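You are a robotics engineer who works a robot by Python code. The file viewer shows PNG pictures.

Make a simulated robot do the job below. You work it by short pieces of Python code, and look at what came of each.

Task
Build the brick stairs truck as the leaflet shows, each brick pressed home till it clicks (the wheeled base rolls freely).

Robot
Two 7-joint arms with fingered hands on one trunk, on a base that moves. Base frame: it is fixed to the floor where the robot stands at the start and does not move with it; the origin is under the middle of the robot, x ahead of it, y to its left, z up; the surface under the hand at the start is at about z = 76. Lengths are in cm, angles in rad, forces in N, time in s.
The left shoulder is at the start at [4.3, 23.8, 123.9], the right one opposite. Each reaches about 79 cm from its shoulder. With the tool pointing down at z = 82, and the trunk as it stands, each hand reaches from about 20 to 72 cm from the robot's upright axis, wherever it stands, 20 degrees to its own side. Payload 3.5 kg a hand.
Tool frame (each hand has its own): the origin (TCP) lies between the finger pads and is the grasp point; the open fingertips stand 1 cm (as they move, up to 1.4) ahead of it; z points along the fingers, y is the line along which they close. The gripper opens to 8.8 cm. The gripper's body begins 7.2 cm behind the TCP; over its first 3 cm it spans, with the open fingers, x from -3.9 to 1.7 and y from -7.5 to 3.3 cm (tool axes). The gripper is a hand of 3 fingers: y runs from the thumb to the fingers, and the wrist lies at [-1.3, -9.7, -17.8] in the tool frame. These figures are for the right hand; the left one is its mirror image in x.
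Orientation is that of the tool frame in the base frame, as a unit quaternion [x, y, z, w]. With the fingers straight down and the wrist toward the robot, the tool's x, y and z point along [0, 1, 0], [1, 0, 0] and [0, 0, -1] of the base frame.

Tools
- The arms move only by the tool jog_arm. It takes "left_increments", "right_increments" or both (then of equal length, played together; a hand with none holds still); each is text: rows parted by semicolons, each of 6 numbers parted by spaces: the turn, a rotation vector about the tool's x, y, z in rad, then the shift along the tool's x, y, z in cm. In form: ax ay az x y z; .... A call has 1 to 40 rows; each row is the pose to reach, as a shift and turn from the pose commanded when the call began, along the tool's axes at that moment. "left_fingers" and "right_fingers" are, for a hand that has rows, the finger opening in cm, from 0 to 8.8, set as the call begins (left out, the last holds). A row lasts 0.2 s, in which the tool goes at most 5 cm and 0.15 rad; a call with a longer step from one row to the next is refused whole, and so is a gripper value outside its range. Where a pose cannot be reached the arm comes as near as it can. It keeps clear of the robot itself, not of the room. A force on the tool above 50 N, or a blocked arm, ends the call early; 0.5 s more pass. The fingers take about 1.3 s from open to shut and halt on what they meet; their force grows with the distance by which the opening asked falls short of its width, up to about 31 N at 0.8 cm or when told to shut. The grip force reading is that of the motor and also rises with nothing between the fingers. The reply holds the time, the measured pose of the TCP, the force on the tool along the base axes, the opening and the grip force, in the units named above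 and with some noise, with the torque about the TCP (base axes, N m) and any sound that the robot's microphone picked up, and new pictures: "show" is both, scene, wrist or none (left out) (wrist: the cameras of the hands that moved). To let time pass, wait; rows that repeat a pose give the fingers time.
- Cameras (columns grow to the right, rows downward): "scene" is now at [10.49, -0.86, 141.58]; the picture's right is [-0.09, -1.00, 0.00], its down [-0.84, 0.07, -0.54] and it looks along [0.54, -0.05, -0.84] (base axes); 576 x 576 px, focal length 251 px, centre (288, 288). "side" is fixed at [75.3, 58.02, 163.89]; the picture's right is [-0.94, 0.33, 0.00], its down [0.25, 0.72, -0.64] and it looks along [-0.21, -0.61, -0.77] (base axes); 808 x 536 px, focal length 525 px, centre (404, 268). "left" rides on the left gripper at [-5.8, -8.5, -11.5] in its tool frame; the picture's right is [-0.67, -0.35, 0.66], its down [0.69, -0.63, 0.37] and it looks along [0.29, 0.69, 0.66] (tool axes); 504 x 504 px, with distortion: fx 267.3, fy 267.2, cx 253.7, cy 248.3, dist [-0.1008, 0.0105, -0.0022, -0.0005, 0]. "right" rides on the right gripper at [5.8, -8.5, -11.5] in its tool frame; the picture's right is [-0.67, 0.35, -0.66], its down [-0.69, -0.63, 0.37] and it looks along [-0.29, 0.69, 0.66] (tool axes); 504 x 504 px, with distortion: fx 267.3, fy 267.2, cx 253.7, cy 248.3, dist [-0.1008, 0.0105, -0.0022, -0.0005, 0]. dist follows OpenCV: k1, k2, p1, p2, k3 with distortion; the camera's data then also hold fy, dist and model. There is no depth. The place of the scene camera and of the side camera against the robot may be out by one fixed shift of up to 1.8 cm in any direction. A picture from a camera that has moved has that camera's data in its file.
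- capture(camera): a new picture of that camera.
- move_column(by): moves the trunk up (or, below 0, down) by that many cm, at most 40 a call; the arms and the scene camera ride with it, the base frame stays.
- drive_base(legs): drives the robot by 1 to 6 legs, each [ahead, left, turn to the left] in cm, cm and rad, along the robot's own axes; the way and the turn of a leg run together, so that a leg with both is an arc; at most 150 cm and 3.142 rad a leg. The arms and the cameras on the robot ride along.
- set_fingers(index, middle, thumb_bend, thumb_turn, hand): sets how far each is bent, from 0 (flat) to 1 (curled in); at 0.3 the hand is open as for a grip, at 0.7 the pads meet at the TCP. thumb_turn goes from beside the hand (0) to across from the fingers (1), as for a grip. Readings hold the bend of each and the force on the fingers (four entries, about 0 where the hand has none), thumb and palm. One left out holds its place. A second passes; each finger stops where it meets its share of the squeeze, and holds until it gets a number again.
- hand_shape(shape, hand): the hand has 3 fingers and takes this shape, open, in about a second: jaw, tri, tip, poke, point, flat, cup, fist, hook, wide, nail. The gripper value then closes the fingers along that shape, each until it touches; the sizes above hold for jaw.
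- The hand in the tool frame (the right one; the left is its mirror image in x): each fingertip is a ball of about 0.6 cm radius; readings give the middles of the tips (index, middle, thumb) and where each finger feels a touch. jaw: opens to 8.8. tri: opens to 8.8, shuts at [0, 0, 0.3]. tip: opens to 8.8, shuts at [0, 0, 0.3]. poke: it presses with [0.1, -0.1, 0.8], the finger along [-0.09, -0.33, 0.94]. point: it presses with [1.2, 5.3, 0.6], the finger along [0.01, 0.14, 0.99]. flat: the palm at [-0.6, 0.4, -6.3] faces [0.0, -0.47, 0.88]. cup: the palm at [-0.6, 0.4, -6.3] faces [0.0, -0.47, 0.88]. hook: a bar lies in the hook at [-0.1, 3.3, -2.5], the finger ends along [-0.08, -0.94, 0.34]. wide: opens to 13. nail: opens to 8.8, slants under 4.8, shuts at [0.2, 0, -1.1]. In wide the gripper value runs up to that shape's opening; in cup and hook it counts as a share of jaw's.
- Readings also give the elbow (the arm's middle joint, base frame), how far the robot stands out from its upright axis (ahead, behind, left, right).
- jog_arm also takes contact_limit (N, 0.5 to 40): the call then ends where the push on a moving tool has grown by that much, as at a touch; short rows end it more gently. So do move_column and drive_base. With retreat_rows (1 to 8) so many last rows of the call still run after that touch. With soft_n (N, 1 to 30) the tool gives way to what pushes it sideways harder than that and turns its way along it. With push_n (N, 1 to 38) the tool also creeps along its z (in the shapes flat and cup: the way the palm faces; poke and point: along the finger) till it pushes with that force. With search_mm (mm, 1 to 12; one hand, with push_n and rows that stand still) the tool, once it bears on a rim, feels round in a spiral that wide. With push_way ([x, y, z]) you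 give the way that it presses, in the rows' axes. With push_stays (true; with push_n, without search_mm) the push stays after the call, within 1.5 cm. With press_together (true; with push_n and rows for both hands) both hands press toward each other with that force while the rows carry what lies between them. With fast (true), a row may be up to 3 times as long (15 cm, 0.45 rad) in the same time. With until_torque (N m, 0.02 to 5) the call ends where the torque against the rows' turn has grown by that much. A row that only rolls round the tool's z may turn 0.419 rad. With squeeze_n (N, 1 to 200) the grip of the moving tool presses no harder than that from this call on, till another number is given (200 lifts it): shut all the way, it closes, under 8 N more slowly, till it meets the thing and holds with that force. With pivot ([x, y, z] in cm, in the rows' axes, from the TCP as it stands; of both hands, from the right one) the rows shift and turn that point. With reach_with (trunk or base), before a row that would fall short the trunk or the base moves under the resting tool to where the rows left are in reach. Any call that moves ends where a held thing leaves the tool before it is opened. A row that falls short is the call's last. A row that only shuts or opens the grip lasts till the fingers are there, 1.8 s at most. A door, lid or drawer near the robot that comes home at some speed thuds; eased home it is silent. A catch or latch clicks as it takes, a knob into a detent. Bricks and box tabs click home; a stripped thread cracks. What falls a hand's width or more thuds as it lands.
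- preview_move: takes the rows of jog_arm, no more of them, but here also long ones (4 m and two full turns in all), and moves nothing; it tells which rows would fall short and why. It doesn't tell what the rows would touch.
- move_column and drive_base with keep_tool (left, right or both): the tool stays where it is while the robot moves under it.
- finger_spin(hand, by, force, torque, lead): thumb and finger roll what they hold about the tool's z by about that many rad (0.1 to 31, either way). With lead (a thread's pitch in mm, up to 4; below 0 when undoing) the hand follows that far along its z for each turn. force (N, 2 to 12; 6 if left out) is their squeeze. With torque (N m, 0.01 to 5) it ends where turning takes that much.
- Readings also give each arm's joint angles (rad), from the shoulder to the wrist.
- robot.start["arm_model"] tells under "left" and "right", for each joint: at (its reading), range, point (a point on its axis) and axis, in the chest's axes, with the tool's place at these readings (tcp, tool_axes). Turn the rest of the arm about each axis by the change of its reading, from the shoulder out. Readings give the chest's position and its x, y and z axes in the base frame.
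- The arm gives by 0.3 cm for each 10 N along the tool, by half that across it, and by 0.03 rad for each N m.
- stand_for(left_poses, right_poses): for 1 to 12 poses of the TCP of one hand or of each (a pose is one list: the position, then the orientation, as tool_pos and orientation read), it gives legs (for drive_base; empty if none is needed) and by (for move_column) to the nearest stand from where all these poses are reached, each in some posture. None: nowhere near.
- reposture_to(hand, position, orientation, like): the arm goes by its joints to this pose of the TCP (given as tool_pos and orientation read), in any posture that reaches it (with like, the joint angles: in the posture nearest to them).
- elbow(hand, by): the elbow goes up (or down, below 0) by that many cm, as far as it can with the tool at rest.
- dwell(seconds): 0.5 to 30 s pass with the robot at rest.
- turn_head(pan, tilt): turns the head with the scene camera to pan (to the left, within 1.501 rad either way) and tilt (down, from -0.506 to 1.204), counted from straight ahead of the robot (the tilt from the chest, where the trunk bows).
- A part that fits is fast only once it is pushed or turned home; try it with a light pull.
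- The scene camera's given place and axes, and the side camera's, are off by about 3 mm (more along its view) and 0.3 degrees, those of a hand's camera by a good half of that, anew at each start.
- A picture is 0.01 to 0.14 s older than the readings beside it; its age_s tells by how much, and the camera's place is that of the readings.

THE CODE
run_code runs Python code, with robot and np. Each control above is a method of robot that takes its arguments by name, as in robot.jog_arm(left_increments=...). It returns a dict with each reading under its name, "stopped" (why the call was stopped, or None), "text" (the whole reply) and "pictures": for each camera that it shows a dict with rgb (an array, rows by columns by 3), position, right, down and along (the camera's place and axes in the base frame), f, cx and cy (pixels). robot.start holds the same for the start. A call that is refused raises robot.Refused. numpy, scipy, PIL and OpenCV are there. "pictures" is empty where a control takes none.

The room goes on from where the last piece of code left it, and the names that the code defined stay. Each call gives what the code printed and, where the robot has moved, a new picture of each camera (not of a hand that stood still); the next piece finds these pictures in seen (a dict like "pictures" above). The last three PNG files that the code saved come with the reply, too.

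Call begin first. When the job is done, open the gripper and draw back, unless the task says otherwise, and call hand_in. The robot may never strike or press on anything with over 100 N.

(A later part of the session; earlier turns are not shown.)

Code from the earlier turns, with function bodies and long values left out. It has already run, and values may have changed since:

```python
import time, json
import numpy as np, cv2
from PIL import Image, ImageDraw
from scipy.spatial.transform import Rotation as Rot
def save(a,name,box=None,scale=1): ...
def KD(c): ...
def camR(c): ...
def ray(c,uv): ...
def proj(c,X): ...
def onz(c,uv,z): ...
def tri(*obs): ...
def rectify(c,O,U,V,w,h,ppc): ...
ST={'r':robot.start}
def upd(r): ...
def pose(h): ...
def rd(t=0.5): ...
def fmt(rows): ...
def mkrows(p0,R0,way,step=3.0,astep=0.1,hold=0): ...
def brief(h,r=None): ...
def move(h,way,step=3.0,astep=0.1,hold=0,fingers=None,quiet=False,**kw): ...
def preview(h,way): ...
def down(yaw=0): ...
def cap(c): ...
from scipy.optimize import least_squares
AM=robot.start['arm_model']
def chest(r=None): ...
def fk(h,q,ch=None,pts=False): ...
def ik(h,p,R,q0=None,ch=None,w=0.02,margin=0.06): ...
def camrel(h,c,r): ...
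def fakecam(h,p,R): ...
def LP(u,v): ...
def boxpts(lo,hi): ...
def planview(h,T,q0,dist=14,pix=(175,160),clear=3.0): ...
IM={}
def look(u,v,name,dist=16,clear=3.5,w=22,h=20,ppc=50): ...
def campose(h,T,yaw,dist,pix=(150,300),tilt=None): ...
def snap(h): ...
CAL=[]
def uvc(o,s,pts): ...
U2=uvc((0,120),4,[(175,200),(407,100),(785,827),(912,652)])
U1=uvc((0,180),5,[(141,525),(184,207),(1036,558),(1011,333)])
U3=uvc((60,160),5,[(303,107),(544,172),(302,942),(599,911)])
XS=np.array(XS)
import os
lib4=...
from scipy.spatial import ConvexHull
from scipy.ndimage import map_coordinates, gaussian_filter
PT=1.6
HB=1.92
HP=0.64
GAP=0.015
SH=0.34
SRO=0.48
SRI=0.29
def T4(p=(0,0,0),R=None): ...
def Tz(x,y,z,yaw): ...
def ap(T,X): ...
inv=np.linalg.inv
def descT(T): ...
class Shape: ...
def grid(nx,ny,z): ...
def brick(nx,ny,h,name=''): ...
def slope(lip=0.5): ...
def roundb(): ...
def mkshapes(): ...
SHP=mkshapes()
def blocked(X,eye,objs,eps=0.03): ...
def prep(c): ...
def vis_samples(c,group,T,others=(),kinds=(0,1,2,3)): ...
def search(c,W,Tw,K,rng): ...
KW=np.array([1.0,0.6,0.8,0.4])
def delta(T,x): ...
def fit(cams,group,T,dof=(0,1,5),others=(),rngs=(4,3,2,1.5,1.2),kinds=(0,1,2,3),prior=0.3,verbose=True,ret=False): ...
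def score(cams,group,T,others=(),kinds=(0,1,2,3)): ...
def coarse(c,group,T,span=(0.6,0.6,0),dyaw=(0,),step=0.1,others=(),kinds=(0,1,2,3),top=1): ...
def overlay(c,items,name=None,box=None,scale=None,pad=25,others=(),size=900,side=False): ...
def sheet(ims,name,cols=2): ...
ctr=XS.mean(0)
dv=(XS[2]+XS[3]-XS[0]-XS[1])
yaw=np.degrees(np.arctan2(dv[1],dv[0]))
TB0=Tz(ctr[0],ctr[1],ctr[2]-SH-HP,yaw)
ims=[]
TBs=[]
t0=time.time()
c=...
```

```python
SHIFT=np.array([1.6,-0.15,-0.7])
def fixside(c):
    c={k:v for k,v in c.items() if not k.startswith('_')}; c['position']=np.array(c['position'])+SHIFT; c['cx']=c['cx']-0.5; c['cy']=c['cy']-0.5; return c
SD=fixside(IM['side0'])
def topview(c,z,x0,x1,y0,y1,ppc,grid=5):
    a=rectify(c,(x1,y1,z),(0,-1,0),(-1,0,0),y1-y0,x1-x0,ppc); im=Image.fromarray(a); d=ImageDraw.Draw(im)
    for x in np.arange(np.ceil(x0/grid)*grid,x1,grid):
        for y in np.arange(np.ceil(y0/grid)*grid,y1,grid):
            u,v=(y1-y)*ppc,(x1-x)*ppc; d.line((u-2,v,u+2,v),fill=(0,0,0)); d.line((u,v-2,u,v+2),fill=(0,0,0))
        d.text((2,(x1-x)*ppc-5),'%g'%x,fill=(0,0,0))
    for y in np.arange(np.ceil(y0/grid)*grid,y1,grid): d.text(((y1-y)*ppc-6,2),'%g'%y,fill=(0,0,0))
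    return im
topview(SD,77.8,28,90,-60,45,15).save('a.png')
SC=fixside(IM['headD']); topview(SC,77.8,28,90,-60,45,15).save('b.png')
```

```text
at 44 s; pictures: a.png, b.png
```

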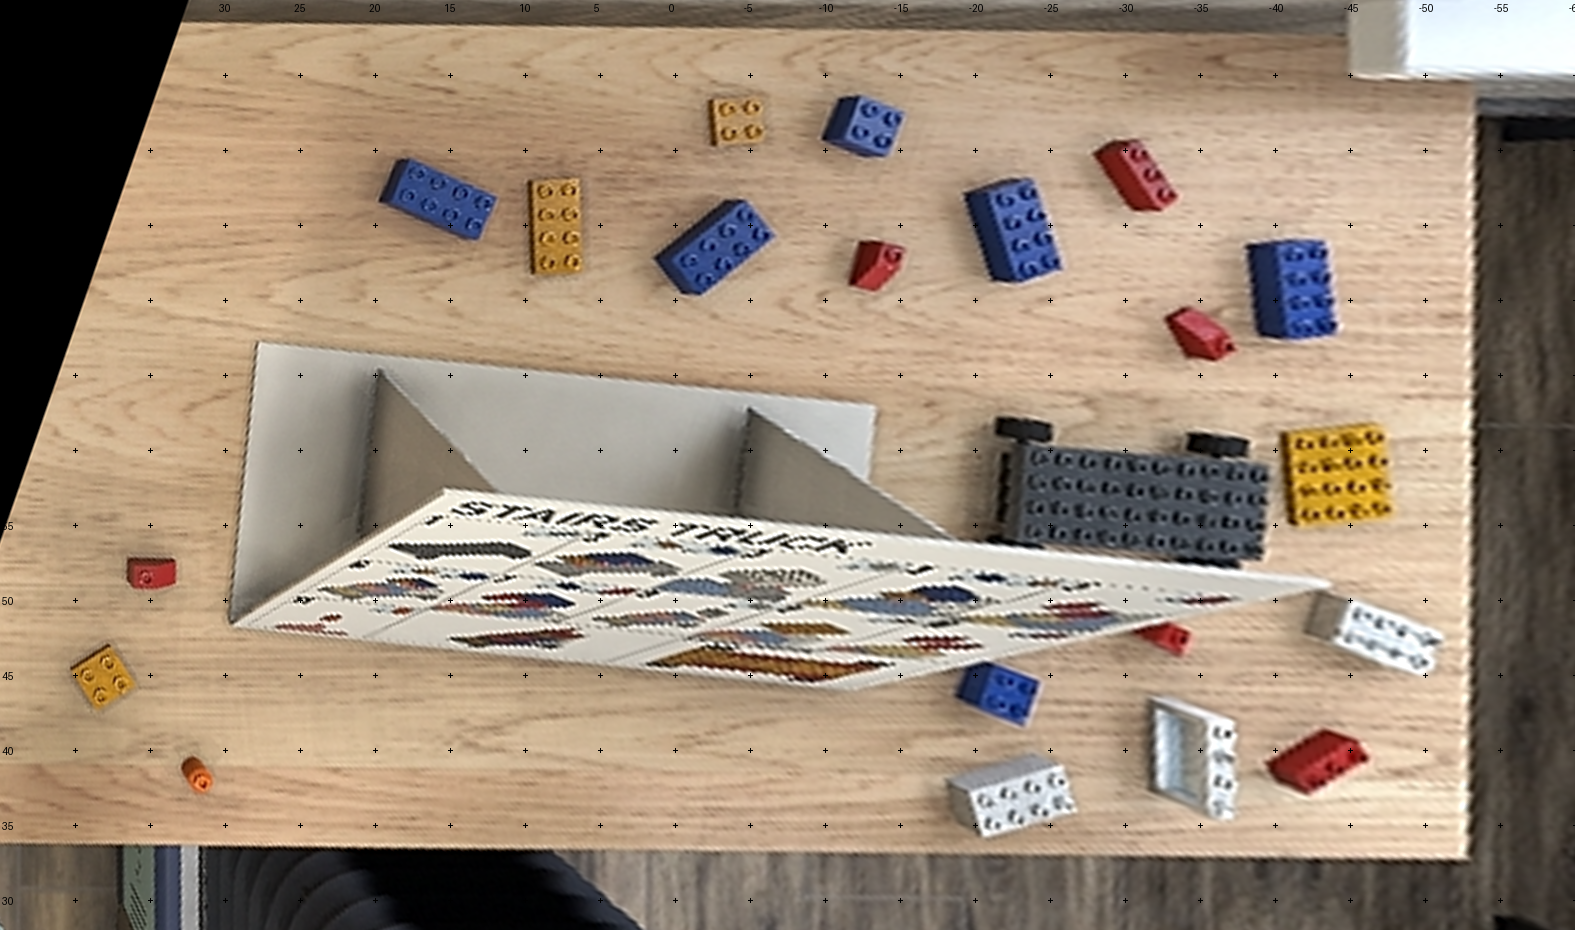

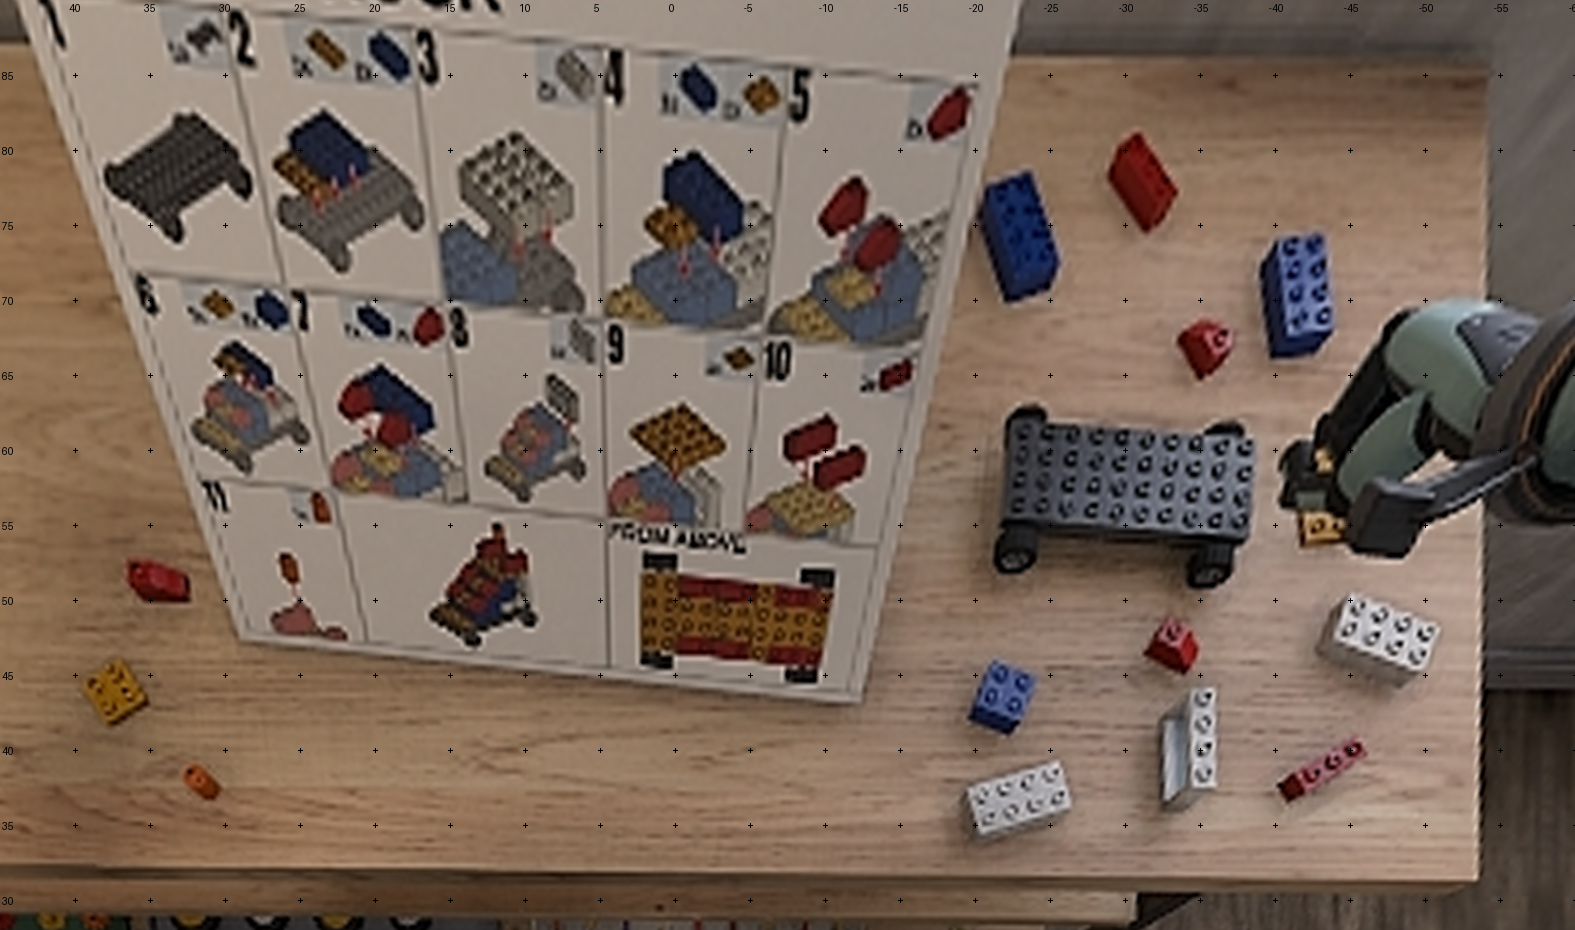

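```python
ZT=75.9
PARTS={'B1':('b24',76.8,15.3,67),'YP24':('p24',75,8.6,0),'B2':('b24',73.5,-3.1,-48),'YPa':('p22',82,-3.3,3),'BB1':('b22',81.6,-13.4,-18),
'S1':('slope',72.3,-14,-25),'B3':('b24',74.7,-23.2,18),'R1':('b13',78.3,-31.5,28),'B4':('b24',70.7,-41.8,7),'S2':('slope',67.5,-35.7,-140),
'YP44':('p44',58.3,-43.3,5),'W1':('b24',47.5,-47.7,65),'S3':('slope',47.5,-33.2,20),'WIN':('win',39,-34.5,0),'R2':('b13',38.8,-43.5,-55),
'BB2':('b22',43.7,-22,-18),'W2':('b24',36.8,-23.2,-75),'S4':('slope',51.7,34.8,90),'YPb':('p22',44.7,38.2,30),'O':('round',38,31.7,0)}
KIND={k:v[0] for k,v in PARTS.items()}
PO={k:Tz(v[1],v[2],ZT,v[3]) for k,v in PARTS.items()}
def polymask(poly):
    m=np.zeros((504,504),np.uint8); cv2.fillPoly(m,[np.array(poly,np.int32)],1); return m>0
MFIST=polymask([(220,268),(240,237),(265,236),(320,207),(330,195),(380,203),(470,260),(504,238),(504,504),(440,504),(410,440),(412,395),(355,320),(260,320),(240,300)])
HC=CAL+[IM['r0'],IM['r1'],IM['r2']]
for c in HC: c['mask']=MFIST
def invis(c,k,frac=0.7):
    X,_,_=vis_samples(c,[(SHP[KIND[k]],np.eye(4))],PO[k]); c2=dict(c); c2['mask']=None
    uv=proj(c,ap(PO[k],SHP[KIND[k]].v)); 
    if not((uv>2)&(uv<502)).all(): return False
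    X2,_,_=vis_samples(c2,[(SHP[KIND[k]],np.eye(4))],PO[k])
    if np.linalg.norm(c['position']-PO[k][:3,3])>42: return False
    return len(X)>frac*len(X2)
ims=[]
VIS={}
for k in PARTS:
    cams=[c for c in HC if invis(c,k)]
    if k in('B1','YP24','B2','YPa'): cams=[c for c in cams if any(c is x for x in CAL)]
    VIS[k]=cams
    use=cams if cams else [SD]
    rng_=range(-40,41,5) if KIND[k]=='slope' else range(-12,13,3)
    T_=coarse(use,SHP[KIND[k]],PO[k],span=(1.2,1.2,0),dyaw=rng_,step=0.15)
    print(k,len(cams),end=' '); PO[k]=fit(use,SHP[KIND[k]],T_,rngs=(2,1.5,1.2))
    c=min(use,key=lambda c:np.linalg.norm(c['position']-PO[k][:3,3]))
    im=overlay(c,[(SHP[KIND[k]],PO[k])],size=300,pad=8); ImageDraw.Draw(im).text((2,2),k,fill=(0,0,0)); ims.append(im)
sheet(ims,'a.png',5)
```

```text
B1 0 fit p=[76.685 15.409 75.9  ] yaw=66.37 pitch=0.00 roll=0.00 n 324 q 0.70 med 0.33
YP24 0 fit p=[74.847  7.425 75.9  ] yaw=2.29 pitch=0.00 roll=0.00 n 309 q 0.64 med 0.34
B2 0 fit p=[73.455 -3.166 75.9  ] yaw=-51.30 pitch=0.00 roll=0.00 n 324 q 0.71 med 0.32
YPa 0 fit p=[81.991 -4.699 75.9  ] yaw=4.80 pitch=0.00 roll=0.00 n 176 q 0.62 med 0.27
BB1 0 fit p=[ 81.59  -13.269  75.9  ] yaw=-21.31 pitch=0.00 roll=0.00 n 189 q 0.73 med 0.20
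S1 3 fit p=[ 71.969 -13.807  75.9  ] yaw=-16.51 pitch=0.00 roll=0.00 n 286 q 0.52 med 0.38
B3 4 fit p=[ 74.306 -22.954  75.9  ] yaw=17.68 pitch=0.00 roll=0.00 n 1243 q 0.47 med 0.49
R1 3 fit p=[ 77.927 -31.157  75.9  ] yaw=31.28 pitch=0.00 roll=0.00 n 482 q 0.43 med 0.47
B4 2 fit p=[ 70.324 -41.462  75.9  ] yaw=6.46 pitch=0.00 roll=0.00 n 631 q 0.49 med 0.47
S2 3 fit p=[ 67.379 -35.385  75.9  ] yaw=-151.34 pitch=0.00 roll=0.00 n 306 q 0.49 med 0.42
YP44 3 fit p=[ 57.647 -43.613  75.9  ] yaw=5.32 pitch=0.00 roll=0.00 n 1540 q 0.42 med 0.33
W1 2 fit p=[ 47.323 -46.59   75.9  ] yaw=67.28 pitch=0.00 roll=0.00 n 640 q 0.43 med 0.44
S3 4 fit p=[ 47.059 -33.501  75.9  ] yaw=62.12 pitch=0.00 roll=0.00 n 416 q 0.47 med 0.39
WIN 1 fit p=[ 39.529 -33.508  75.9  ] yaw=0.56 pitch=0.00 roll=0.00 n 234 q 0.64 med 0.27
R2 2 fit p=[ 38.804 -43.011  75.9  ] yaw=-59.12 pitch=0.00 roll=0.00 n 333 q 0.54 med 0.38
BB2 3 fit p=[ 43.541 -21.751  75.9  ] yaw=-20.91 pitch=0.00 roll=0.00 n 564 q 0.47 med 0.45
W2 2 fit p=[ 36.409 -22.592  75.9  ] yaw=-73.68 pitch=0.00 roll=0.00 n 626 q 0.52 med 0.38
S4 0 fit p=[51.494 34.485 75.9  ] yaw=87.56 pitch=0.00 roll=0.00 n 104 q 0.79 med 0.14
YPb 0 fit p=[44.292 37.793 75.9  ] yaw=31.61 pitch=0.00 roll=0.00 n 164 q 0.64 med 0.28
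O 0 fit p=[37.983 31.641 75.9  ] yaw=27.07 pitch=0.00 roll=0.00 n 71 q 0.76 med 0.21
at 44 s; pictures: a.png
```

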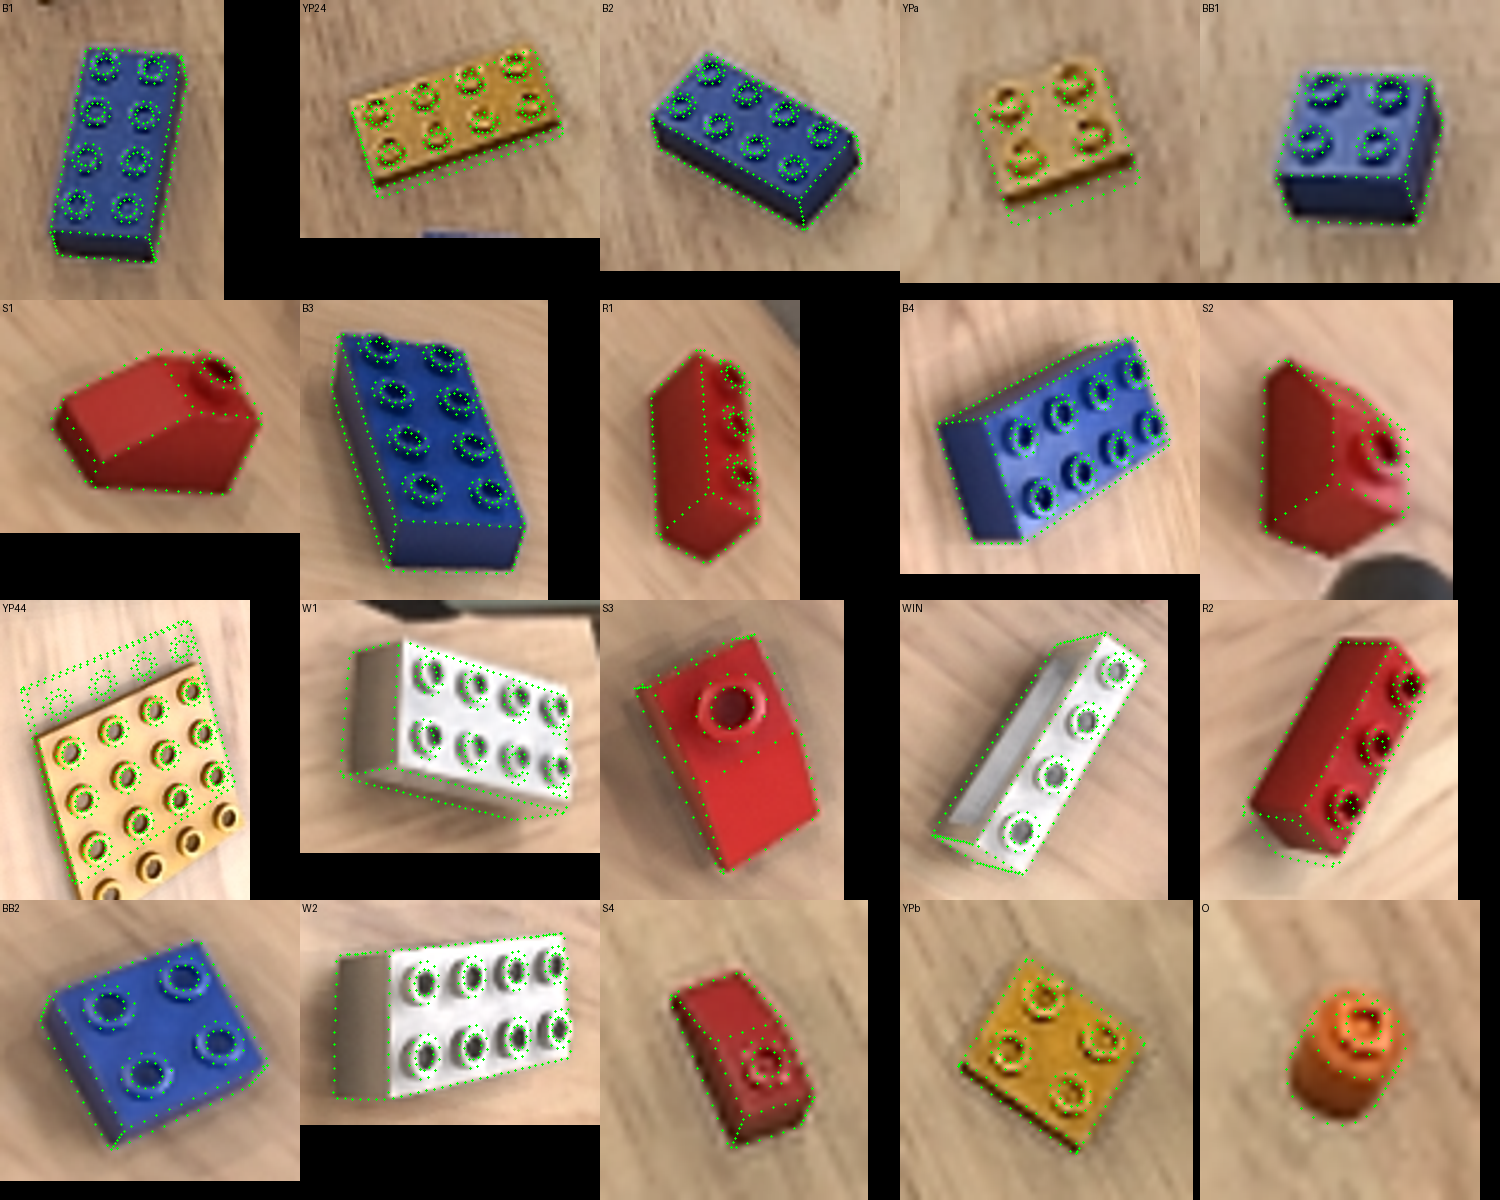

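```python
PO['YP44']=T4((0,-1.5,0))@PO['YP44']
PO['base']=TBs[0]; KIND['base']='base'
e=Rot.from_matrix(TBs[0][:3,:3]).as_euler('ZYX',degrees=True); PO['base']=Tz(*TBs[0][:3,3],e[0]); VIS['base']=CAL+[IM['r0']]
def Tcam(c): return T4(c['position'],camR(c))
def withT(c,T):
    d=dict(c); d.update(position=T[:3,3].copy(),right=T[:3,0].copy(),down=T[:3,1].copy(),along=T[:3,2].copy()); return d
DN=['PT','HB','HP','GAP','SH','SRO','SRI']
def dimjac(kind):
    X0=mkshapes()[kind].samples()[0]; J=[]
    for n in DN:
        globals()[n]+=1e-5; X1=mkshapes()[kind].samples()[0]; globals()[n]-=1e-5
        J.append((X1-X0)/1e-5 if X1.shape==X0.shape else 0*X0)
    return X0,np.stack(J,-1)
from scipy.spatial import cKDTree
def bundle(views,VIS,mount,vd,freedims,rng,sig=(0.03,0.001)):
    global ZT,SHP
    names=[k for k in VIS if VIS[k] and KIND[k] not in('round',)]
    DJ={kd:dimjac(kd) for kd in set(KIND[k] for k in names)}
    obs=[]
    def camT(i,m,v): return Tcam(views[i])@T4(m[:3],Rot.from_rotvec(m[3:]))@T4(v[:3],Rot.from_rotvec(v[3:]))
    for ki,k in enumerate(names):
        for c in VIS[k]:
            i=[j for j,v in enumerate(views) if v is c][0]; prep(c); cc=withT(c,camT(i,mount,vd[i]))
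            X,Tn,K=vis_samples(cc,[(SHP[KIND[k]],np.eye(4))],PO[k])
            m,n,w,off=search(cc,ap(PO[k],X),Tn@PO[k][:3,:3].T,K,rng)
            idx=cKDTree(DJ[KIND[k]][0]).query(X)[1]
            obs.append((ki,i,X,DJ[KIND[k]][1][idx],m,n,np.sqrt(w*KW[K]*(0.4 if k=='base' else 1))))
    nv=len(views); nk=len(names); fd=[DN.index(n) for n in freedims]
    def unpack(x):
        m=x[:6]; v=x[6:6+6*nv].reshape(nv,6); o=x[6+6*nv:6+6*nv+3*nk].reshape(nk,3); rest=x[6+6*nv+3*nk:]
        dd=np.zeros(7); dd[fd]=rest[2:]
        Ts=[T4((0,0,rest[1] if k=='base' else rest[0]))@PO[k]@Tz(o[j,0],o[j,1],0,o[j,2]) for j,k in enumerate(names)]
        return m,v,Ts,rest[0],dd
    def f(x):
        m,v,Ts,dz,dd=unpack(x); cs=[withT(views[i],camT(i,m,v[i])) for i in range(nv)]
        r=[w*((proj(cs[i],ap(Ts[ki],X+J@dd))-mm)*n).sum(1) for ki,i,X,J,mm,n,w in obs]
        r=np.concatenate(r); r=np.sign(r)*np.sqrt(0.25*np.log1p(r*r/0.25))
        return np.r_[r,(v/np.repeat(sig,3)).ravel()*1.0,m/np.repeat([0.17,0.003],3)*1.0]
    x0=np.r_[mount,np.ravel(vd),np.zeros(3*nk+2+len(fd))]
    s=least_squares(f,x0,x_scale='jac',max_nfev=12)
    m,v,Ts,dz,dd=unpack(s.x)
    for k,T_ in zip(names,Ts): PO[k]=T_
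    ZT+=dz
    for n,d in zip(DN,dd): globals()[n]+=d
    SHP=mkshapes()
    print('cost/n',2*s.cost/len(s.fun),'mount',m[:3],np.degrees(m[3:]),'ZT %.3f'%ZT,{n:round(globals()[n],3) for n in DN},descT(PO['base']))
    return m,v
mount=np.zeros(6); vd=np.zeros((len(HC),6)); t0=time.time()
for rng,fd in [(2.5,[]),(1.8,['PT']),(1.3,DN),(1.2,DN)]:
    mount,vd=bundle(HC,VIS,mount,vd,fd,rng)
print(vd[:,:3],np.degrees(vd[:,3:]),time.time()-t0)
```

```text
cost/n 0.14419599889156853 mount [ 0.011 -0.024 -0.209] [-0.041  0.116 -0.169] ZT 75.824 {'PT': np.float64(1.6), 'HB': np.float64(1.92), 'HP': np.float64(0.64), 'GAP': np.float64(0.015), 'SH': np.float64(0.34), 'SRO': np.float64(0.48), 'SRI': np.float64(0.29)} p=[ 56.602 -29.382  78.372] yaw=-94.61 pitch=0.00 roll=0.00
cost/n 0.10959801772741204 mount [-0.003 -0.02  -0.276] [-0.057  0.172 -0.227] ZT 75.789 {'PT': np.float64(1.603), 'HB': np.float64(1.92), 'HP': np.float64(0.64), 'GAP': np.float64(0.015), 'SH': np.float64(0.34), 'SRO': np.float64(0.48), 'SRI': np.float64(0.29)} p=[ 56.581 -29.389  78.369] yaw=-94.62 pitch=0.00 roll=0.00
cost/n 0.07983573575334782 mount [-0.113  0.033 -0.157] [-0.046  0.266 -0.203] ZT 75.873 {'PT': np.float64(1.6), 'HB': np.float64(1.811), 'HP': np.float64(0.464), 'GAP': np.float64(0.031), 'SH': np.float64(0.386), 'SRO': np.float64(0.458), 'SRI': np.float64(0.285)} p=[ 56.554 -29.405  78.467] yaw=-94.62 pitch=0.00 roll=0.00
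cost/n 0.06912912586062336 mount [-0.111  0.055 -0.177] [-0.031  0.258 -0.159] ZT 75.870 {'PT': np.float64(1.604), 'HB': np.float64(1.801), 'HP': np.float64(0.39), 'GAP': np.float64(0.034), 'SH': np.float64(0.403), 'SRO': np.float64(0.454), 'SRI': np.float64(0.279)} p=[ 56.544 -29.41   78.532] yaw=-94.62 pitch=0.00 roll=0.00
[[-0.011  0.001 -0.012]
 [-0.03   0.008  0.005]
 [ 0.016  0.004 -0.002]
 [ 0.002 -0.018 -0.014]
 [ 0.004  0.021  0.01 ]
 [-0.008 -0.035  0.003]
 [ 0.024  0.02   0.003]] [[-0.017  0.002  0.054]
 [-0.022 -0.004  0.003]
 [ 0.016 -0.02   0.03 ]
 [ 0.014 -0.004 -0.05 ]
 [-0.052  0.021 -0.026]
 [ 0.067 -0.004  0.033]
 [-0.009  0.038 -0.062]] 38.101956605911255
at 44 s; pictures: none, as the robot has not moved
```

```python
def cal(i): return withT(HC[i],Tcam(HC[i])@T4(mount[:3],Rot.from_rotvec(mount[3:]))@T4(vd[i][:3],Rot.from_rotvec(vd[i][3:])))
ims=[overlay(cal(2),[(SHP['p44'],PO['YP44'])],size=600,pad=5,side=True),
overlay(cal(2),[(SHP['base'],PO['base'])],box=(0,150,75,225),size=600,side=True),
overlay(cal(5),[(SHP['b24'],PO['W2'])],size=600,pad=5,side=True)]
sheet(ims,'a.png',1)
```

```text
at 44 s; pictures: a.png
```

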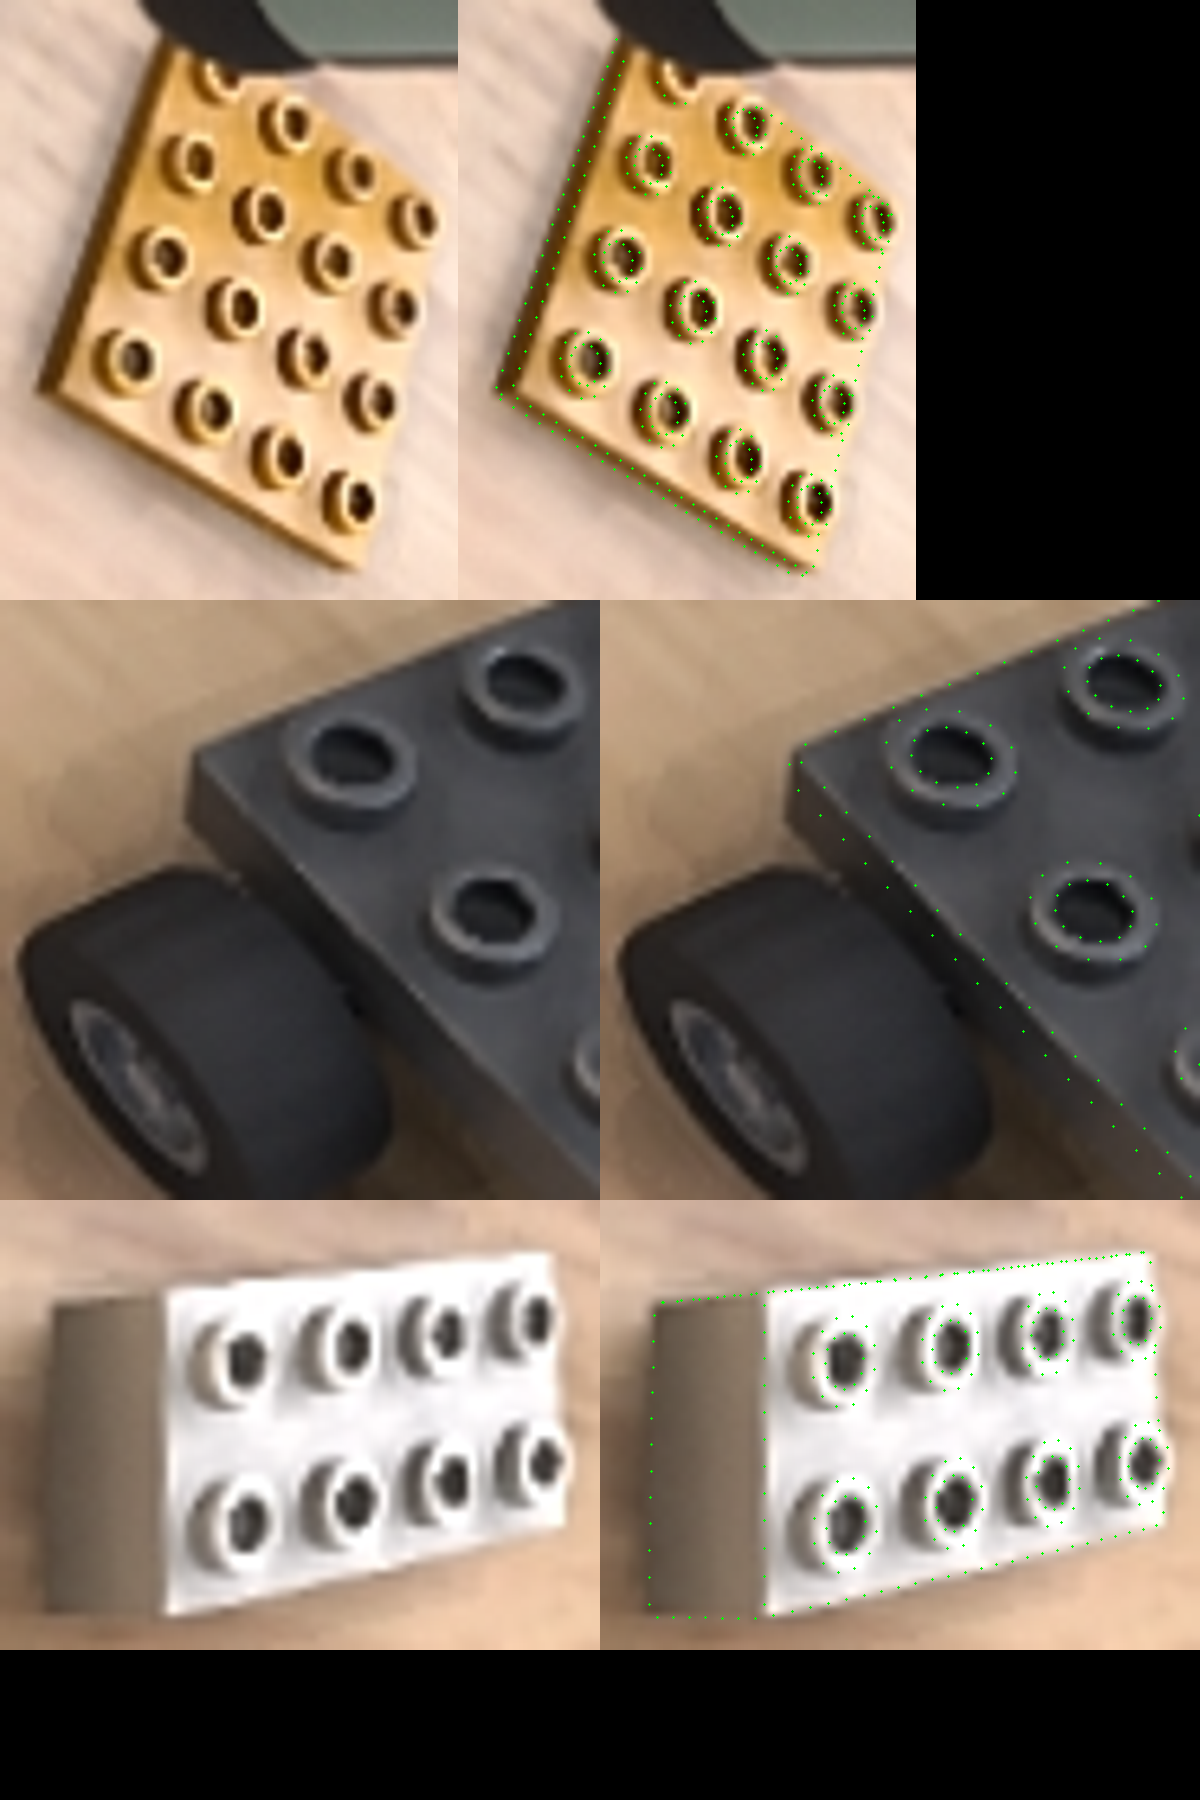

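```python
lib5=r'''
HD=0.9
def mkshapes():
    base=brick(10,4,HD); base=Shape(base.v-[0,0,HD],base.studs-[0,0,HD],'base')
    return dict(base=base,b24=brick(4,2,HB),b22=brick(2,2,HB),p24=brick(4,2,HP),p22=brick(2,2,HP),p44=brick(4,4,HP),b13=brick(3,1,HB),win=brick(4,1,2*HB),slope=slope(),round=roundb())
def prep2(c):
    if '_I' not in c:
        a=c['rgb'].astype(np.float32); c['_I']=np.stack([gaussian_filter(a[...,k],0.4) for k in range(3)])
    return c['_I']
def search(c,W,Tw,K,rng):
    L=prep2(c); uv=proj(c,W); t=proj(c,W+0.01*Tw)-uv; t/=np.linalg.norm(t,axis=1)[:,None]+1e-12; n=np.c_[-t[:,1],t[:,0]]
    s=np.arange(-rng-0.75,rng+0.76,0.25); prof=0
    for o in (-0.8,0,0.8):
        pts=uv[:,None,:]+n[:,None,:]*s[None,:,None]+t[:,None,:]*o
        prof=prof+np.stack([map_coordinates(L[k],[pts[...,1],pts[...,0]],order=1,mode='nearest') for k in range(3)],-1)/3
    g=np.linalg.norm(prof[:,4:]-prof[:,:-4],axis=2)/(prof.mean((1,2))[:,None]+25); s=s[2:-2]
    pk=np.zeros_like(g,bool); pk[:,1:-1]=(g[:,1:-1]>=g[:,:-2])&(g[:,1:-1]>g[:,2:])
    sc=np.where(pk,np.sqrt(g)*np.exp(-0.5*(s/(rng*0.7))**2),0); j=np.clip(sc.argmax(1),1,len(s)-2); i=np.arange(len(j))
    a,b,cc=g[i,j-1],g[i,j],g[i,j+1]; off=s[j]+0.25*np.clip(0.5*(a-cc)/(a-2*b+cc-1e-9),-1,1)
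    w=np.clip((b-0.03)/0.12,0,1)*(sc.max(1)>0)
    return uv+n*off[:,None],n,w,off
'''
open('lib5.py','w').write(lib5)
PO['base']=PO['base']@T4((0,0,HP)); exec(lib5)
PT=1.6;HB=1.87;HP=0.5;GAP=0.02;SH=0.38; SHP=mkshapes()
DN=['PT','HB','HP','GAP','SH','SRO','SRI','HD']
import inspect
src_b=None
def bundle(views,VIS,mount,vd,freedims,rng,sig=(0.03,0.001)):
    global ZT,SHP
    names=[k for k in VIS if VIS[k] and KIND[k] not in('round',)]
    DJ={kd:dimjac(kd) for kd in set(KIND[k] for k in names)}
    obs=[]
    def camT(i,m,v): return TC[i]@T4(m[:3],Rot.from_rotvec(m[3:]))@T4(v[:3],Rot.from_rotvec(v[3:]))
    TC=[Tcam(v) for v in views]
    for ki,k in enumerate(names):
        for c in VIS[k]:
            i=[j for j,v in enumerate(views) if v is c][0]; prep2(c); cc=withT(c,camT(i,mount,vd[i]))
            X,Tn,K=vis_samples(cc,[(SHP[KIND[k]],np.eye(4))],PO[k])
            m,n,w,off=search(cc,ap(PO[k],X),Tn@PO[k][:3,:3].T,K,rng)
            idx=cKDTree(DJ[KIND[k]][0]).query(X)[1]
            obs.append((ki,i,X,DJ[KIND[k]][1][idx],m,n,np.sqrt(w*KW[K]*(0.4 if k=='base' else 1))))
    nv=len(views); nk=len(names); fd=[DN.index(n) for n in freedims]
    def unpack(x):
        m=x[:6]; v=x[6:6+6*nv].reshape(nv,6); o=x[6+6*nv:6+6*nv+3*nk].reshape(nk,3); rest=x[6+6*nv+3*nk:]
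        dd=np.zeros(len(DN)); dd[fd]=rest[2:]
        Ts=[T4((0,0,rest[1] if k=='base' else rest[0]))@PO[k]@Tz(o[j,0],o[j,1],0,o[j,2]) for j,k in enumerate(names)]
        return m,v,Ts,rest[0],dd
    def f(x):
        m,v,Ts,dz,dd=unpack(x); cs=[withT(views[i],camT(i,m,v[i])) for i in range(nv)]
        r=[w*((proj(cs[i],ap(Ts[ki],X+J@dd))-mm)*n).sum(1) for ki,i,X,J,mm,n,w in obs]
        r=np.concatenate(r); r=np.sign(r)*np.sqrt(0.25*np.log1p(r*r/0.25))
        return np.r_[r,(v/np.repeat(sig,3)).ravel()*1.0,m/np.repeat([0.17,0.003],3)*1.0]
    x0=np.r_[mount,np.ravel(vd),np.zeros(3*nk+2+len(fd))]
    s=least_squares(f,x0,x_scale='jac',max_nfev=6)
    m,v,Ts,dz,dd=unpack(s.x)
    for k,T_ in zip(names,Ts): PO[k]=T_
    ZT+=dz
    for n,d in zip(DN,dd): globals()[n]+=float(d)
    SHP=mkshapes()
    print('cost/n %.4f'%(2*s.cost/len(s.fun)),'mount',m[:3],np.degrees(m[3:]),'ZT %.3f'%ZT,{n:round(globals()[n],3) for n in DN},descT(PO['base']))
    return m,v
for rng,fd in [(1.8,DN[1:]),(1.3,DN[1:]),(1.2,DN[1:]),(1.2,DN[1:])]:
    mount,vd=bundle(HC,VIS,mount,vd,fd,rng)
print(vd[:,:3],np.degrees(vd[:,3:]))
```

```text
cost/n 0.0863 mount [-0.104  0.058 -0.126] [-0.05   0.207 -0.183] ZT 75.838 {'PT': 1.6, 'HB': 1.833, 'HP': 0.51, 'GAP': 0.026, 'SH': 0.42, 'SRO': np.float64(0.443), 'SRI': np.float64(0.28), 'HD': 1.008} p=[ 56.541 -29.421  78.882] yaw=-94.59 pitch=0.00 roll=0.00
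cost/n 0.0676 mount [-0.1    0.063 -0.113] [-0.06   0.189 -0.192] ZT 75.837 {'PT': 1.6, 'HB': 1.84, 'HP': 0.545, 'GAP': 0.029, 'SH': 0.413, 'SRO': np.float64(0.444), 'SRI': np.float64(0.279), 'HD': 1.039} p=[ 56.532 -29.431  78.898] yaw=-94.56 pitch=0.00 roll=0.00
cost/n 0.0607 mount [-0.085  0.06  -0.112] [-0.066  0.166 -0.195] ZT 75.840 {'PT': 1.6, 'HB': 1.84, 'HP': 0.567, 'GAP': 0.029, 'SH': 0.417, 'SRO': np.float64(0.446), 'SRI': np.float64(0.277), 'HD': 1.038} p=[ 56.529 -29.434  78.909] yaw=-94.55 pitch=0.00 roll=0.00
cost/n 0.0588 mount [-0.072  0.054 -0.117] [-0.073  0.154 -0.198] ZT 75.847 {'PT': 1.6, 'HB': 1.84, 'HP': 0.578, 'GAP': 0.028, 'SH': 0.422, 'SRO': np.float64(0.449), 'SRI': np.float64(0.275), 'HD': 1.035} p=[ 56.528 -29.437  78.919] yaw=-94.55 pitch=0.00 roll=0.00
[[-0.014  0.007 -0.017]
 [-0.033  0.001  0.019]
 [ 0.018  0.007 -0.039]
 [-0.006 -0.013  0.012]
 [ 0.01   0.02   0.008]
 [-0.005 -0.04   0.003]
 [ 0.028  0.021  0.011]] [[-0.037 -0.002  0.091]
 [-0.037  0.001  0.01 ]
 [-0.012 -0.02   0.051]
 [ 0.057 -0.048 -0.118]
 [-0.052  0.044 -0.018]
 [ 0.08  -0.004  0.026]
 [-0.008  0.046 -0.064]]
at 44 s; pictures: none, as the robot has not moved
```

```python
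HB=1.90;HP=0.62;SH=0.42;SRO=0.455;SRI=0.275;GAP=0.025;HD=1.0; SHP=mkshapes()
MOUNT={'right':T4(mount[:3],Rot.from_rotvec(mount[3:])),'left':np.eye(4)}
save(IM['side0']['rgb'],'a.png',(500,100,808,470),3)
S0=fixside(IM['scene0'])
print('sill corner',tri((S0,(368,180)),(SD,(203,192))),tri((S0,(372,192)),(SD,(208,200))))
print('sill by hand cam',tri((cal(0),(314,160)),(cal(2),(325,128)),(cal(1),(184,22))))
for z in (95,100,103,106):
    print(z,'scene',onz(S0,[(163,500),(170,460),(200,428),(230,417),(330,409),(365,420),(390,450),(400,485)],z)[:,:2].round(1).tolist())
    print(z,'side',onz(SD,[(577,140),(590,130),(650,117),(578,160),(615,215),(650,236),(700,235),(790,207)],z)[:,:2].round(1).tolist())
print([onz(SD,uv,76).round(1) for uv in [(232,174),(272,535),(424,135),(663,535)]])
```

```text
sill corner (array([ 89.616, -36.328,  87.485]), [array([ 0.1, -0.1]), array([0.1, 0.2])]) (array([ 89.616, -39.301,  82.49 ]), [array([ 0.3, -0.3]), array([0.3, 0.5])])
sill by hand cam (array([ 89.039, -36.323,  83.879]), [array([ 0.2, -1.5]), array([0.4, 0.7]), array([-0.2,  1.4])])
95 scene [[7.7, 16.9], [12.3, 16.7], [16.2, 12.6], [17.4, 7.9], [17.2, -8.6], [15.1, -14.0], [10.7, -16.8], [6.5, -16.9]]
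95 side [[11.4, -17.7], [6.8, -19.9], [-8.5, -19.7], [14.7, -11.8], [16.8, 4.6], [14.0, 11.2], [5.4, 14.0], [-15.5, 13.6]]
100 scene [[8.2, 15.0], [12.3, 14.8], [15.8, 11.2], [16.8, 7.0], [16.6, -7.7], [14.8, -12.5], [10.9, -15.0], [7.1, -15.2]]
100 side [[16.2, -12.2], [11.9, -14.2], [-2.3, -14.0], [19.3, -6.6], [21.2, 8.5], [18.6, 14.7], [10.6, 17.2], [-8.7, 16.8]]
103 scene [[8.4, 13.8], [12.3, 13.6], [15.5, 10.3], [16.4, 6.4], [16.3, -7.2], [14.6, -11.7], [11.0, -14.0], [7.4, -14.1]]
103 side [[19.1, -8.8], [15.0, -10.8], [1.5, -10.6], [22.0, -3.6], [23.9, 10.8], [21.4, 16.7], [13.8, 19.1], [-4.7, 18.8]]
106 scene [[8.7, 12.7], [12.2, 12.5], [15.2, 9.4], [16.1, 5.8], [15.9, -6.7], [14.3, -10.8], [11.0, -13.0], [7.8, -13.1]]
106 side [[21.9, -5.5], [18.1, -7.4], [5.2, -7.2], [24.8, -0.5], [26.5, 13.2], [24.1, 18.8], [16.9, 21.1], [-0.6, 20.7]]
[array([ 83.9, -55.3,  76. ]), array([89.1, 32.2, 76. ]), array([ 31.8, -54.6,  76. ]), array([33. , 51.7, 76. ])]
at 44 s; pictures: a.png
```

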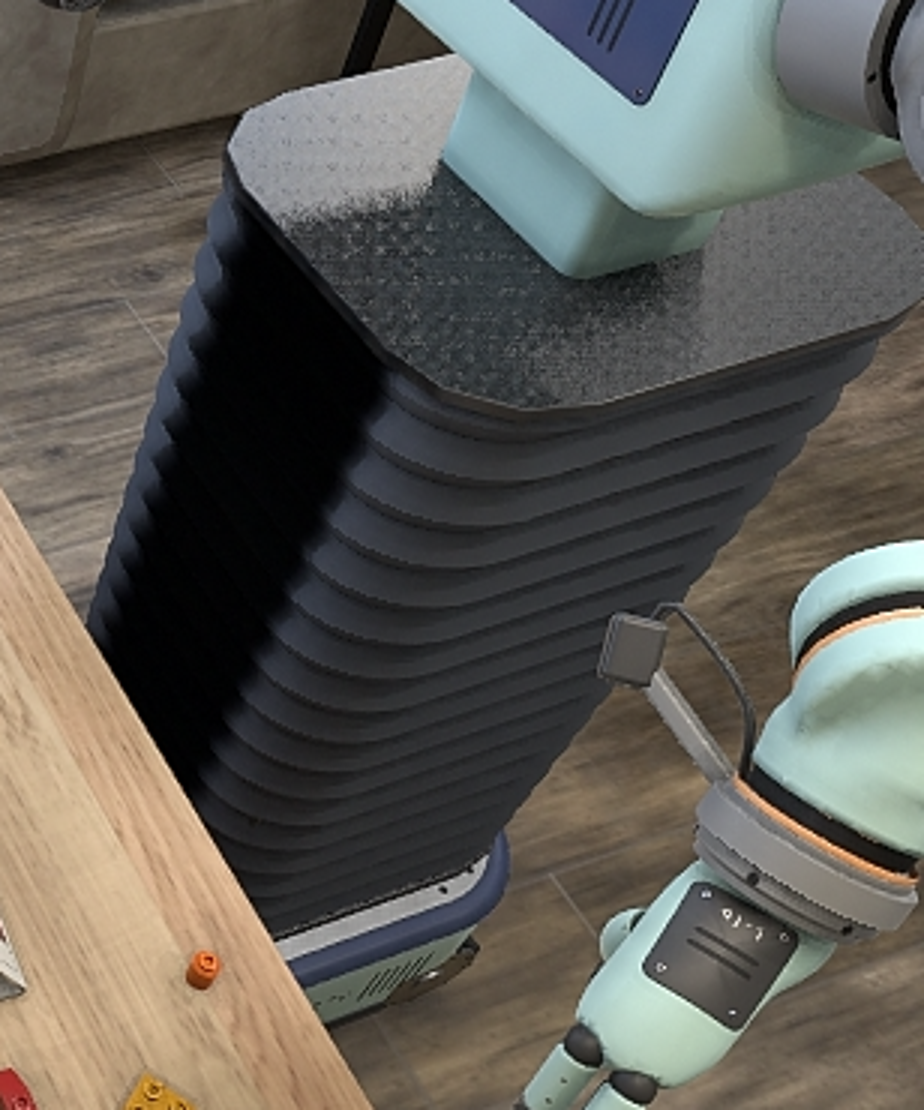

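```python
c1=cal(5); c0=cal(4)
print('TR',tri((c0,(221,68)),(c1,(342,148))),'BR',tri((c0,(50,243)),(c1,(109,333)),(cal(6),(5,213))))
lib6=r'''
LTL=np.array([62.9,27.9,102.6]); LTR=np.array([58.4,-13.8,102.6]); LBR=np.array([43.8,-12.3,76.2])
_u=(LTR-LTL); LW=np.linalg.norm(_u); _u/=LW; _v=LBR-LTR; _v-=_u*(_v@_u); LH=np.linalg.norm(_v); _v/=LH; _n=np.cross(_v,_u)
_b=np.array([-_u[1],_u[0],0]); _b*=np.sign(_b[0])
XWALL=89.0
def d_leaf(X):
    Y=X-LTL; a=Y@_u; b=Y@_v; n=Y@_n
    d=np.sqrt(np.maximum(0,np.maximum(-a,a-LW))**2+np.maximum(0,np.maximum(-b,b-LH))**2+np.maximum(0,np.abs(n)-0.3)**2)
    bb=Y@_b
    for a0 in (8.0,33.6):
        e=np.maximum(0,((bb-3.0)*0.93+(X[:,2]-76)*0.37)); e=np.maximum(e,np.maximum(n,0))
        d=np.minimum(d,np.sqrt((a-a0)**2+e**2))
    return d
def spheres(h,q,ch=None,p=None,R=None):
    pp,RR,Pn=fk(h,q,ch,True)
    if p is None: p,R=pp,RR
    sx=np.array([1 if h=='right' else -1,1,1])
    S=[np.r_[Pn[1]+(Pn[3]-Pn[1])*t,6.0] for t in (0.4,0.6,0.8,1.0)]+[np.r_[Pn[3]+(Pn[5]-Pn[3])*t,5.0] for t in np.linspace(0.12,0.88,7)]+[np.r_[Pn[5],6.3],np.r_[Pn[6],5.0]]
    Hs=np.array([[-1.3,-3.8,-10.8,4.2],[-0.8,-0.8,-8,3.3],[-0.3,2,-6,2.4],[-0.2,4,-3.3,2.0],[0,-3.5,-4.5,2],[5.8,-8.5,-11.5,3.0],[3.5,-8,-13.5,2.5]])
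    H=np.c_[p+(Hs[:,:3]*sx)@R.T,Hs[:,3]]
    return np.r_[np.array(S),H]
def clearance(h,q,ch=None,p=None,R=None):
    S=spheres(h,q,ch,p,R); X=S[:,:3]; r=S[:,3]
    return d_leaf(X)-r, XWALL-X[:,0]-r, np.where((X[:,0]+r>32)&(X[:,1]+r>-55),X[:,2]-r-ZT,50)
def stance(x,y,hd,dz=0):
    Rz=Rot.from_euler('z',hd,degrees=True).as_matrix()
    return np.array([x,y,0])+Rz@np.array([-1.15,0,123.5+dz]), Rz@Rot.from_euler('y',0.0585).as_matrix()
def clear_now(h):
    p,R=pose(h); a,b,c=clearance(h,ST['r'][h+'_joint angles'],None,p,R.as_matrix()); return round(a.min(),1),int(a.argmin()),round(b.min(),1),round(c[:13].min(),1)
def ikc(h,p,R,q0,ch,want=4,margin=0.1,wq=0.02):
    rg=np.array(AM[h]['range']); lo=rg[:,0]+margin; hi=rg[:,1]-margin; lo[3]=0.3
    q0=np.clip(np.array(q0,float),lo+1e-3,hi-1e-3); Rm=R.as_matrix()
    def f(q):
        pp,RR=fk(h,q,ch); a,b,c=clearance(h,q,ch)
        return np.r_[pp-p,20*cv2.Rodrigues(Rm.T@RR)[0].ravel(),wq*(q-q0),0.1*np.minimum(a-want,0),0.1*np.minimum(b-2,0)]
    s=least_squares(f,q0,bounds=(lo,hi),max_nfev=40); a,b,c=clearance(h,s.x,ch)
    return s.x,np.linalg.norm(s.fun[:6]),a.min(),b.min()
'''
open('lib6.py','w').write(lib6); exec(lib6)
print(LW,LH,_n,_b)
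def yawof(T): return np.degrees(np.arctan2(T[1,0],T[0,0]))
def wrap(a): return (a+180)%360-180
seed=[0.6,0.97,-0.6,1.4,1.0,-1.2,0.9]
t0=time.time()
for k in ['B1','YP24','B2','YPa','BB1','S1']:
    P_=PO[k][:3,3]+[0,0,1.2]
    for hd,x in ((60,9),(90,13)):
      for dy in (-25,-10,5):
        out=[]
        for g in (0,90,180,270):
            yw=wrap(yawof(PO[k])+g)
            if abs(yw)>115: continue
            ch=stance(x,P_[1]+dy+(12 if hd==60 else 0),hd,5)
            q,e,a,b=ikc('right',P_,down(yw),seed,ch)
            if e<0.3: out.append('g%d yaw%.0f cl%.1f w%.1f'%(g,yw,a,b))
        print(k,hd,dy,out)
print(time.time()-t0)
```

```text
TR (array([ 57.903, -13.894, 102.343]), [array([-0.2,  1.3]), array([ 0.6, -1. ])]) BR (array([ 43.385, -12.421,  76.326]), [array([-0.8,  0.7]), array([ 0.6, -1.2]), array([0.2, 0.1])])
41.94210295156885 30.20536971234975 [-0.869  0.094  0.486] [ 0.994 -0.107  0.   ]
B1 60 -25 ['g0 yaw66 cl1.8 w8.4', 'g270 yaw-24 cl-3.7 w6.7']
B1 60 -10 ['g0 yaw66 cl3.1 w8.4', 'g270 yaw-24 cl-1.0 w6.6']
B1 60 5 ['g0 yaw66 cl1.0 w8.5', 'g180 yaw-114 cl0.6 w0.7', 'g270 yaw-24 cl-1.4 w6.6']
B1 90 -25 ['g0 yaw66 cl5.7 w8.4', 'g270 yaw-24 cl-0.1 w6.6']
B1 90 -10 ['g0 yaw66 cl5.7 w8.4', 'g180 yaw-114 cl4.0 w0.6', 'g270 yaw-24 cl0.5 w6.6']
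B1 90 5 ['g0 yaw66 cl4.7 w8.4', 'g180 yaw-114 cl2.5 w0.8', 'g270 yaw-24 cl-0.3 w6.6']
YP24 60 -25 ['g0 yaw2 cl-1.4 w8.0', 'g90 yaw92 cl1.6 w6.3']
YP24 60 -10 ['g0 yaw2 cl-1.2 w8.0', 'g90 yaw92 cl1.0 w6.2', 'g270 yaw-88 cl-4.6 w5.6']
YP24 60 5 ['g0 yaw2 cl-2.0 w8.0', 'g90 yaw92 cl-1.4 w6.2', 'g270 yaw-88 cl-4.6 w5.6']
YP24 90 -25 ['g0 yaw2 cl0.2 w8.0', 'g90 yaw92 cl7.6 w6.2']
YP24 90 -10 ['g0 yaw2 cl0.1 w8.0', 'g90 yaw92 cl7.9 w6.2', 'g270 yaw-88 cl2.9 w5.5']
YP24 90 5 ['g0 yaw2 cl-0.8 w8.0', 'g90 yaw92 cl6.2 w6.2', 'g270 yaw-88 cl3.6 w5.7']
B2 60 -25 ['g0 yaw-51 cl-4.2 w11.2', 'g90 yaw39 cl1.0 w10.2']
B2 60 -10 ['g0 yaw-51 cl-4.1 w11.3', 'g90 yaw39 cl1.1 w10.2']
B2 60 5 ['g0 yaw-51 cl-0.9 w11.0', 'g90 yaw39 cl0.4 w10.2']
B2 90 -25 ['g90 yaw39 cl2.7 w10.3']
B2 90 -10 ['g90 yaw39 cl2.7 w10.3']
B2 90 5 ['g0 yaw-51 cl-0.9 w11.0', 'g90 yaw39 cl0.6 w10.2']
YPa 60 -25 ['g0 yaw5 cl2.5 w1.0']
YPa 60 -10 ['g0 yaw5 cl3.9 w1.0']
YPa 60 5 ['g0 yaw5 cl2.6 w1.0', 'g270 yaw-85 cl1.7 w-0.8']
YPa 90 -25 ['g0 yaw5 cl5.1 w1.0', 'g90 yaw95 cl6.4 w-1.1']
YPa 90 -10 ['g0 yaw5 cl5.8 w1.0', 'g90 yaw95 cl8.3 w-1.3']
YPa 90 5 ['g0 yaw5 cl4.7 w1.0', 'g270 yaw-85 cl8.0 w-1.0']
BB1 60 -25 ['g0 yaw-21 cl2.4 w1.8']
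BB1 60 -10 ['g0 yaw-21 cl3.7 w1.8', 'g90 yaw69 cl6.6 w3.4']
BB1 60 5 ['g0 yaw-21 cl3.9 w1.8']
BB1 90 -25 ['g0 yaw-21 cl5.9 w1.8', 'g90 yaw69 cl14.7 w3.4']
BB1 90 -10 ['g0 yaw-21 cl6.3 w1.8', 'g90 yaw69 cl12.5 w3.4']
BB1 90 5 ['g0 yaw-21 cl5.7 w1.8', 'g90 yaw69 cl8.3 w3.4']
S1 60 -25 ['g0 yaw-17 cl0.5 w11.3', 'g90 yaw73 cl10.2 w12.5']
S1 60 -10 ['g0 yaw-17 cl-0.1 w11.3', 'g90 yaw73 cl9.6 w12.5', 'g270 yaw-107 cl-2.6 w6.0']
S1 60 5 ['g0 yaw-17 cl-2.2 w11.2', 'g90 yaw73 cl5.8 w12.5', 'g270 yaw-107 cl-3.7 w6.1']
S1 90 -25 ['g0 yaw-17 cl0.5 w11.3', 'g90 yaw73 cl10.2 w12.5', 'g270 yaw-107 cl1.9 w6.2']
S1 90 -10 ['g0 yaw-17 cl0.5 w11.3', 'g90 yaw73 cl10.2 w12.5', 'g270 yaw-107 cl6.3 w6.1']
S1 90 5 ['g0 yaw-17 cl-1.1 w11.2', 'g90 yaw73 cl7.3 w12.5', 'g270 yaw-107 cl6.3 w6.1']
31.948805570602417
at 44 s; pictures: none, as the robot has not moved
```

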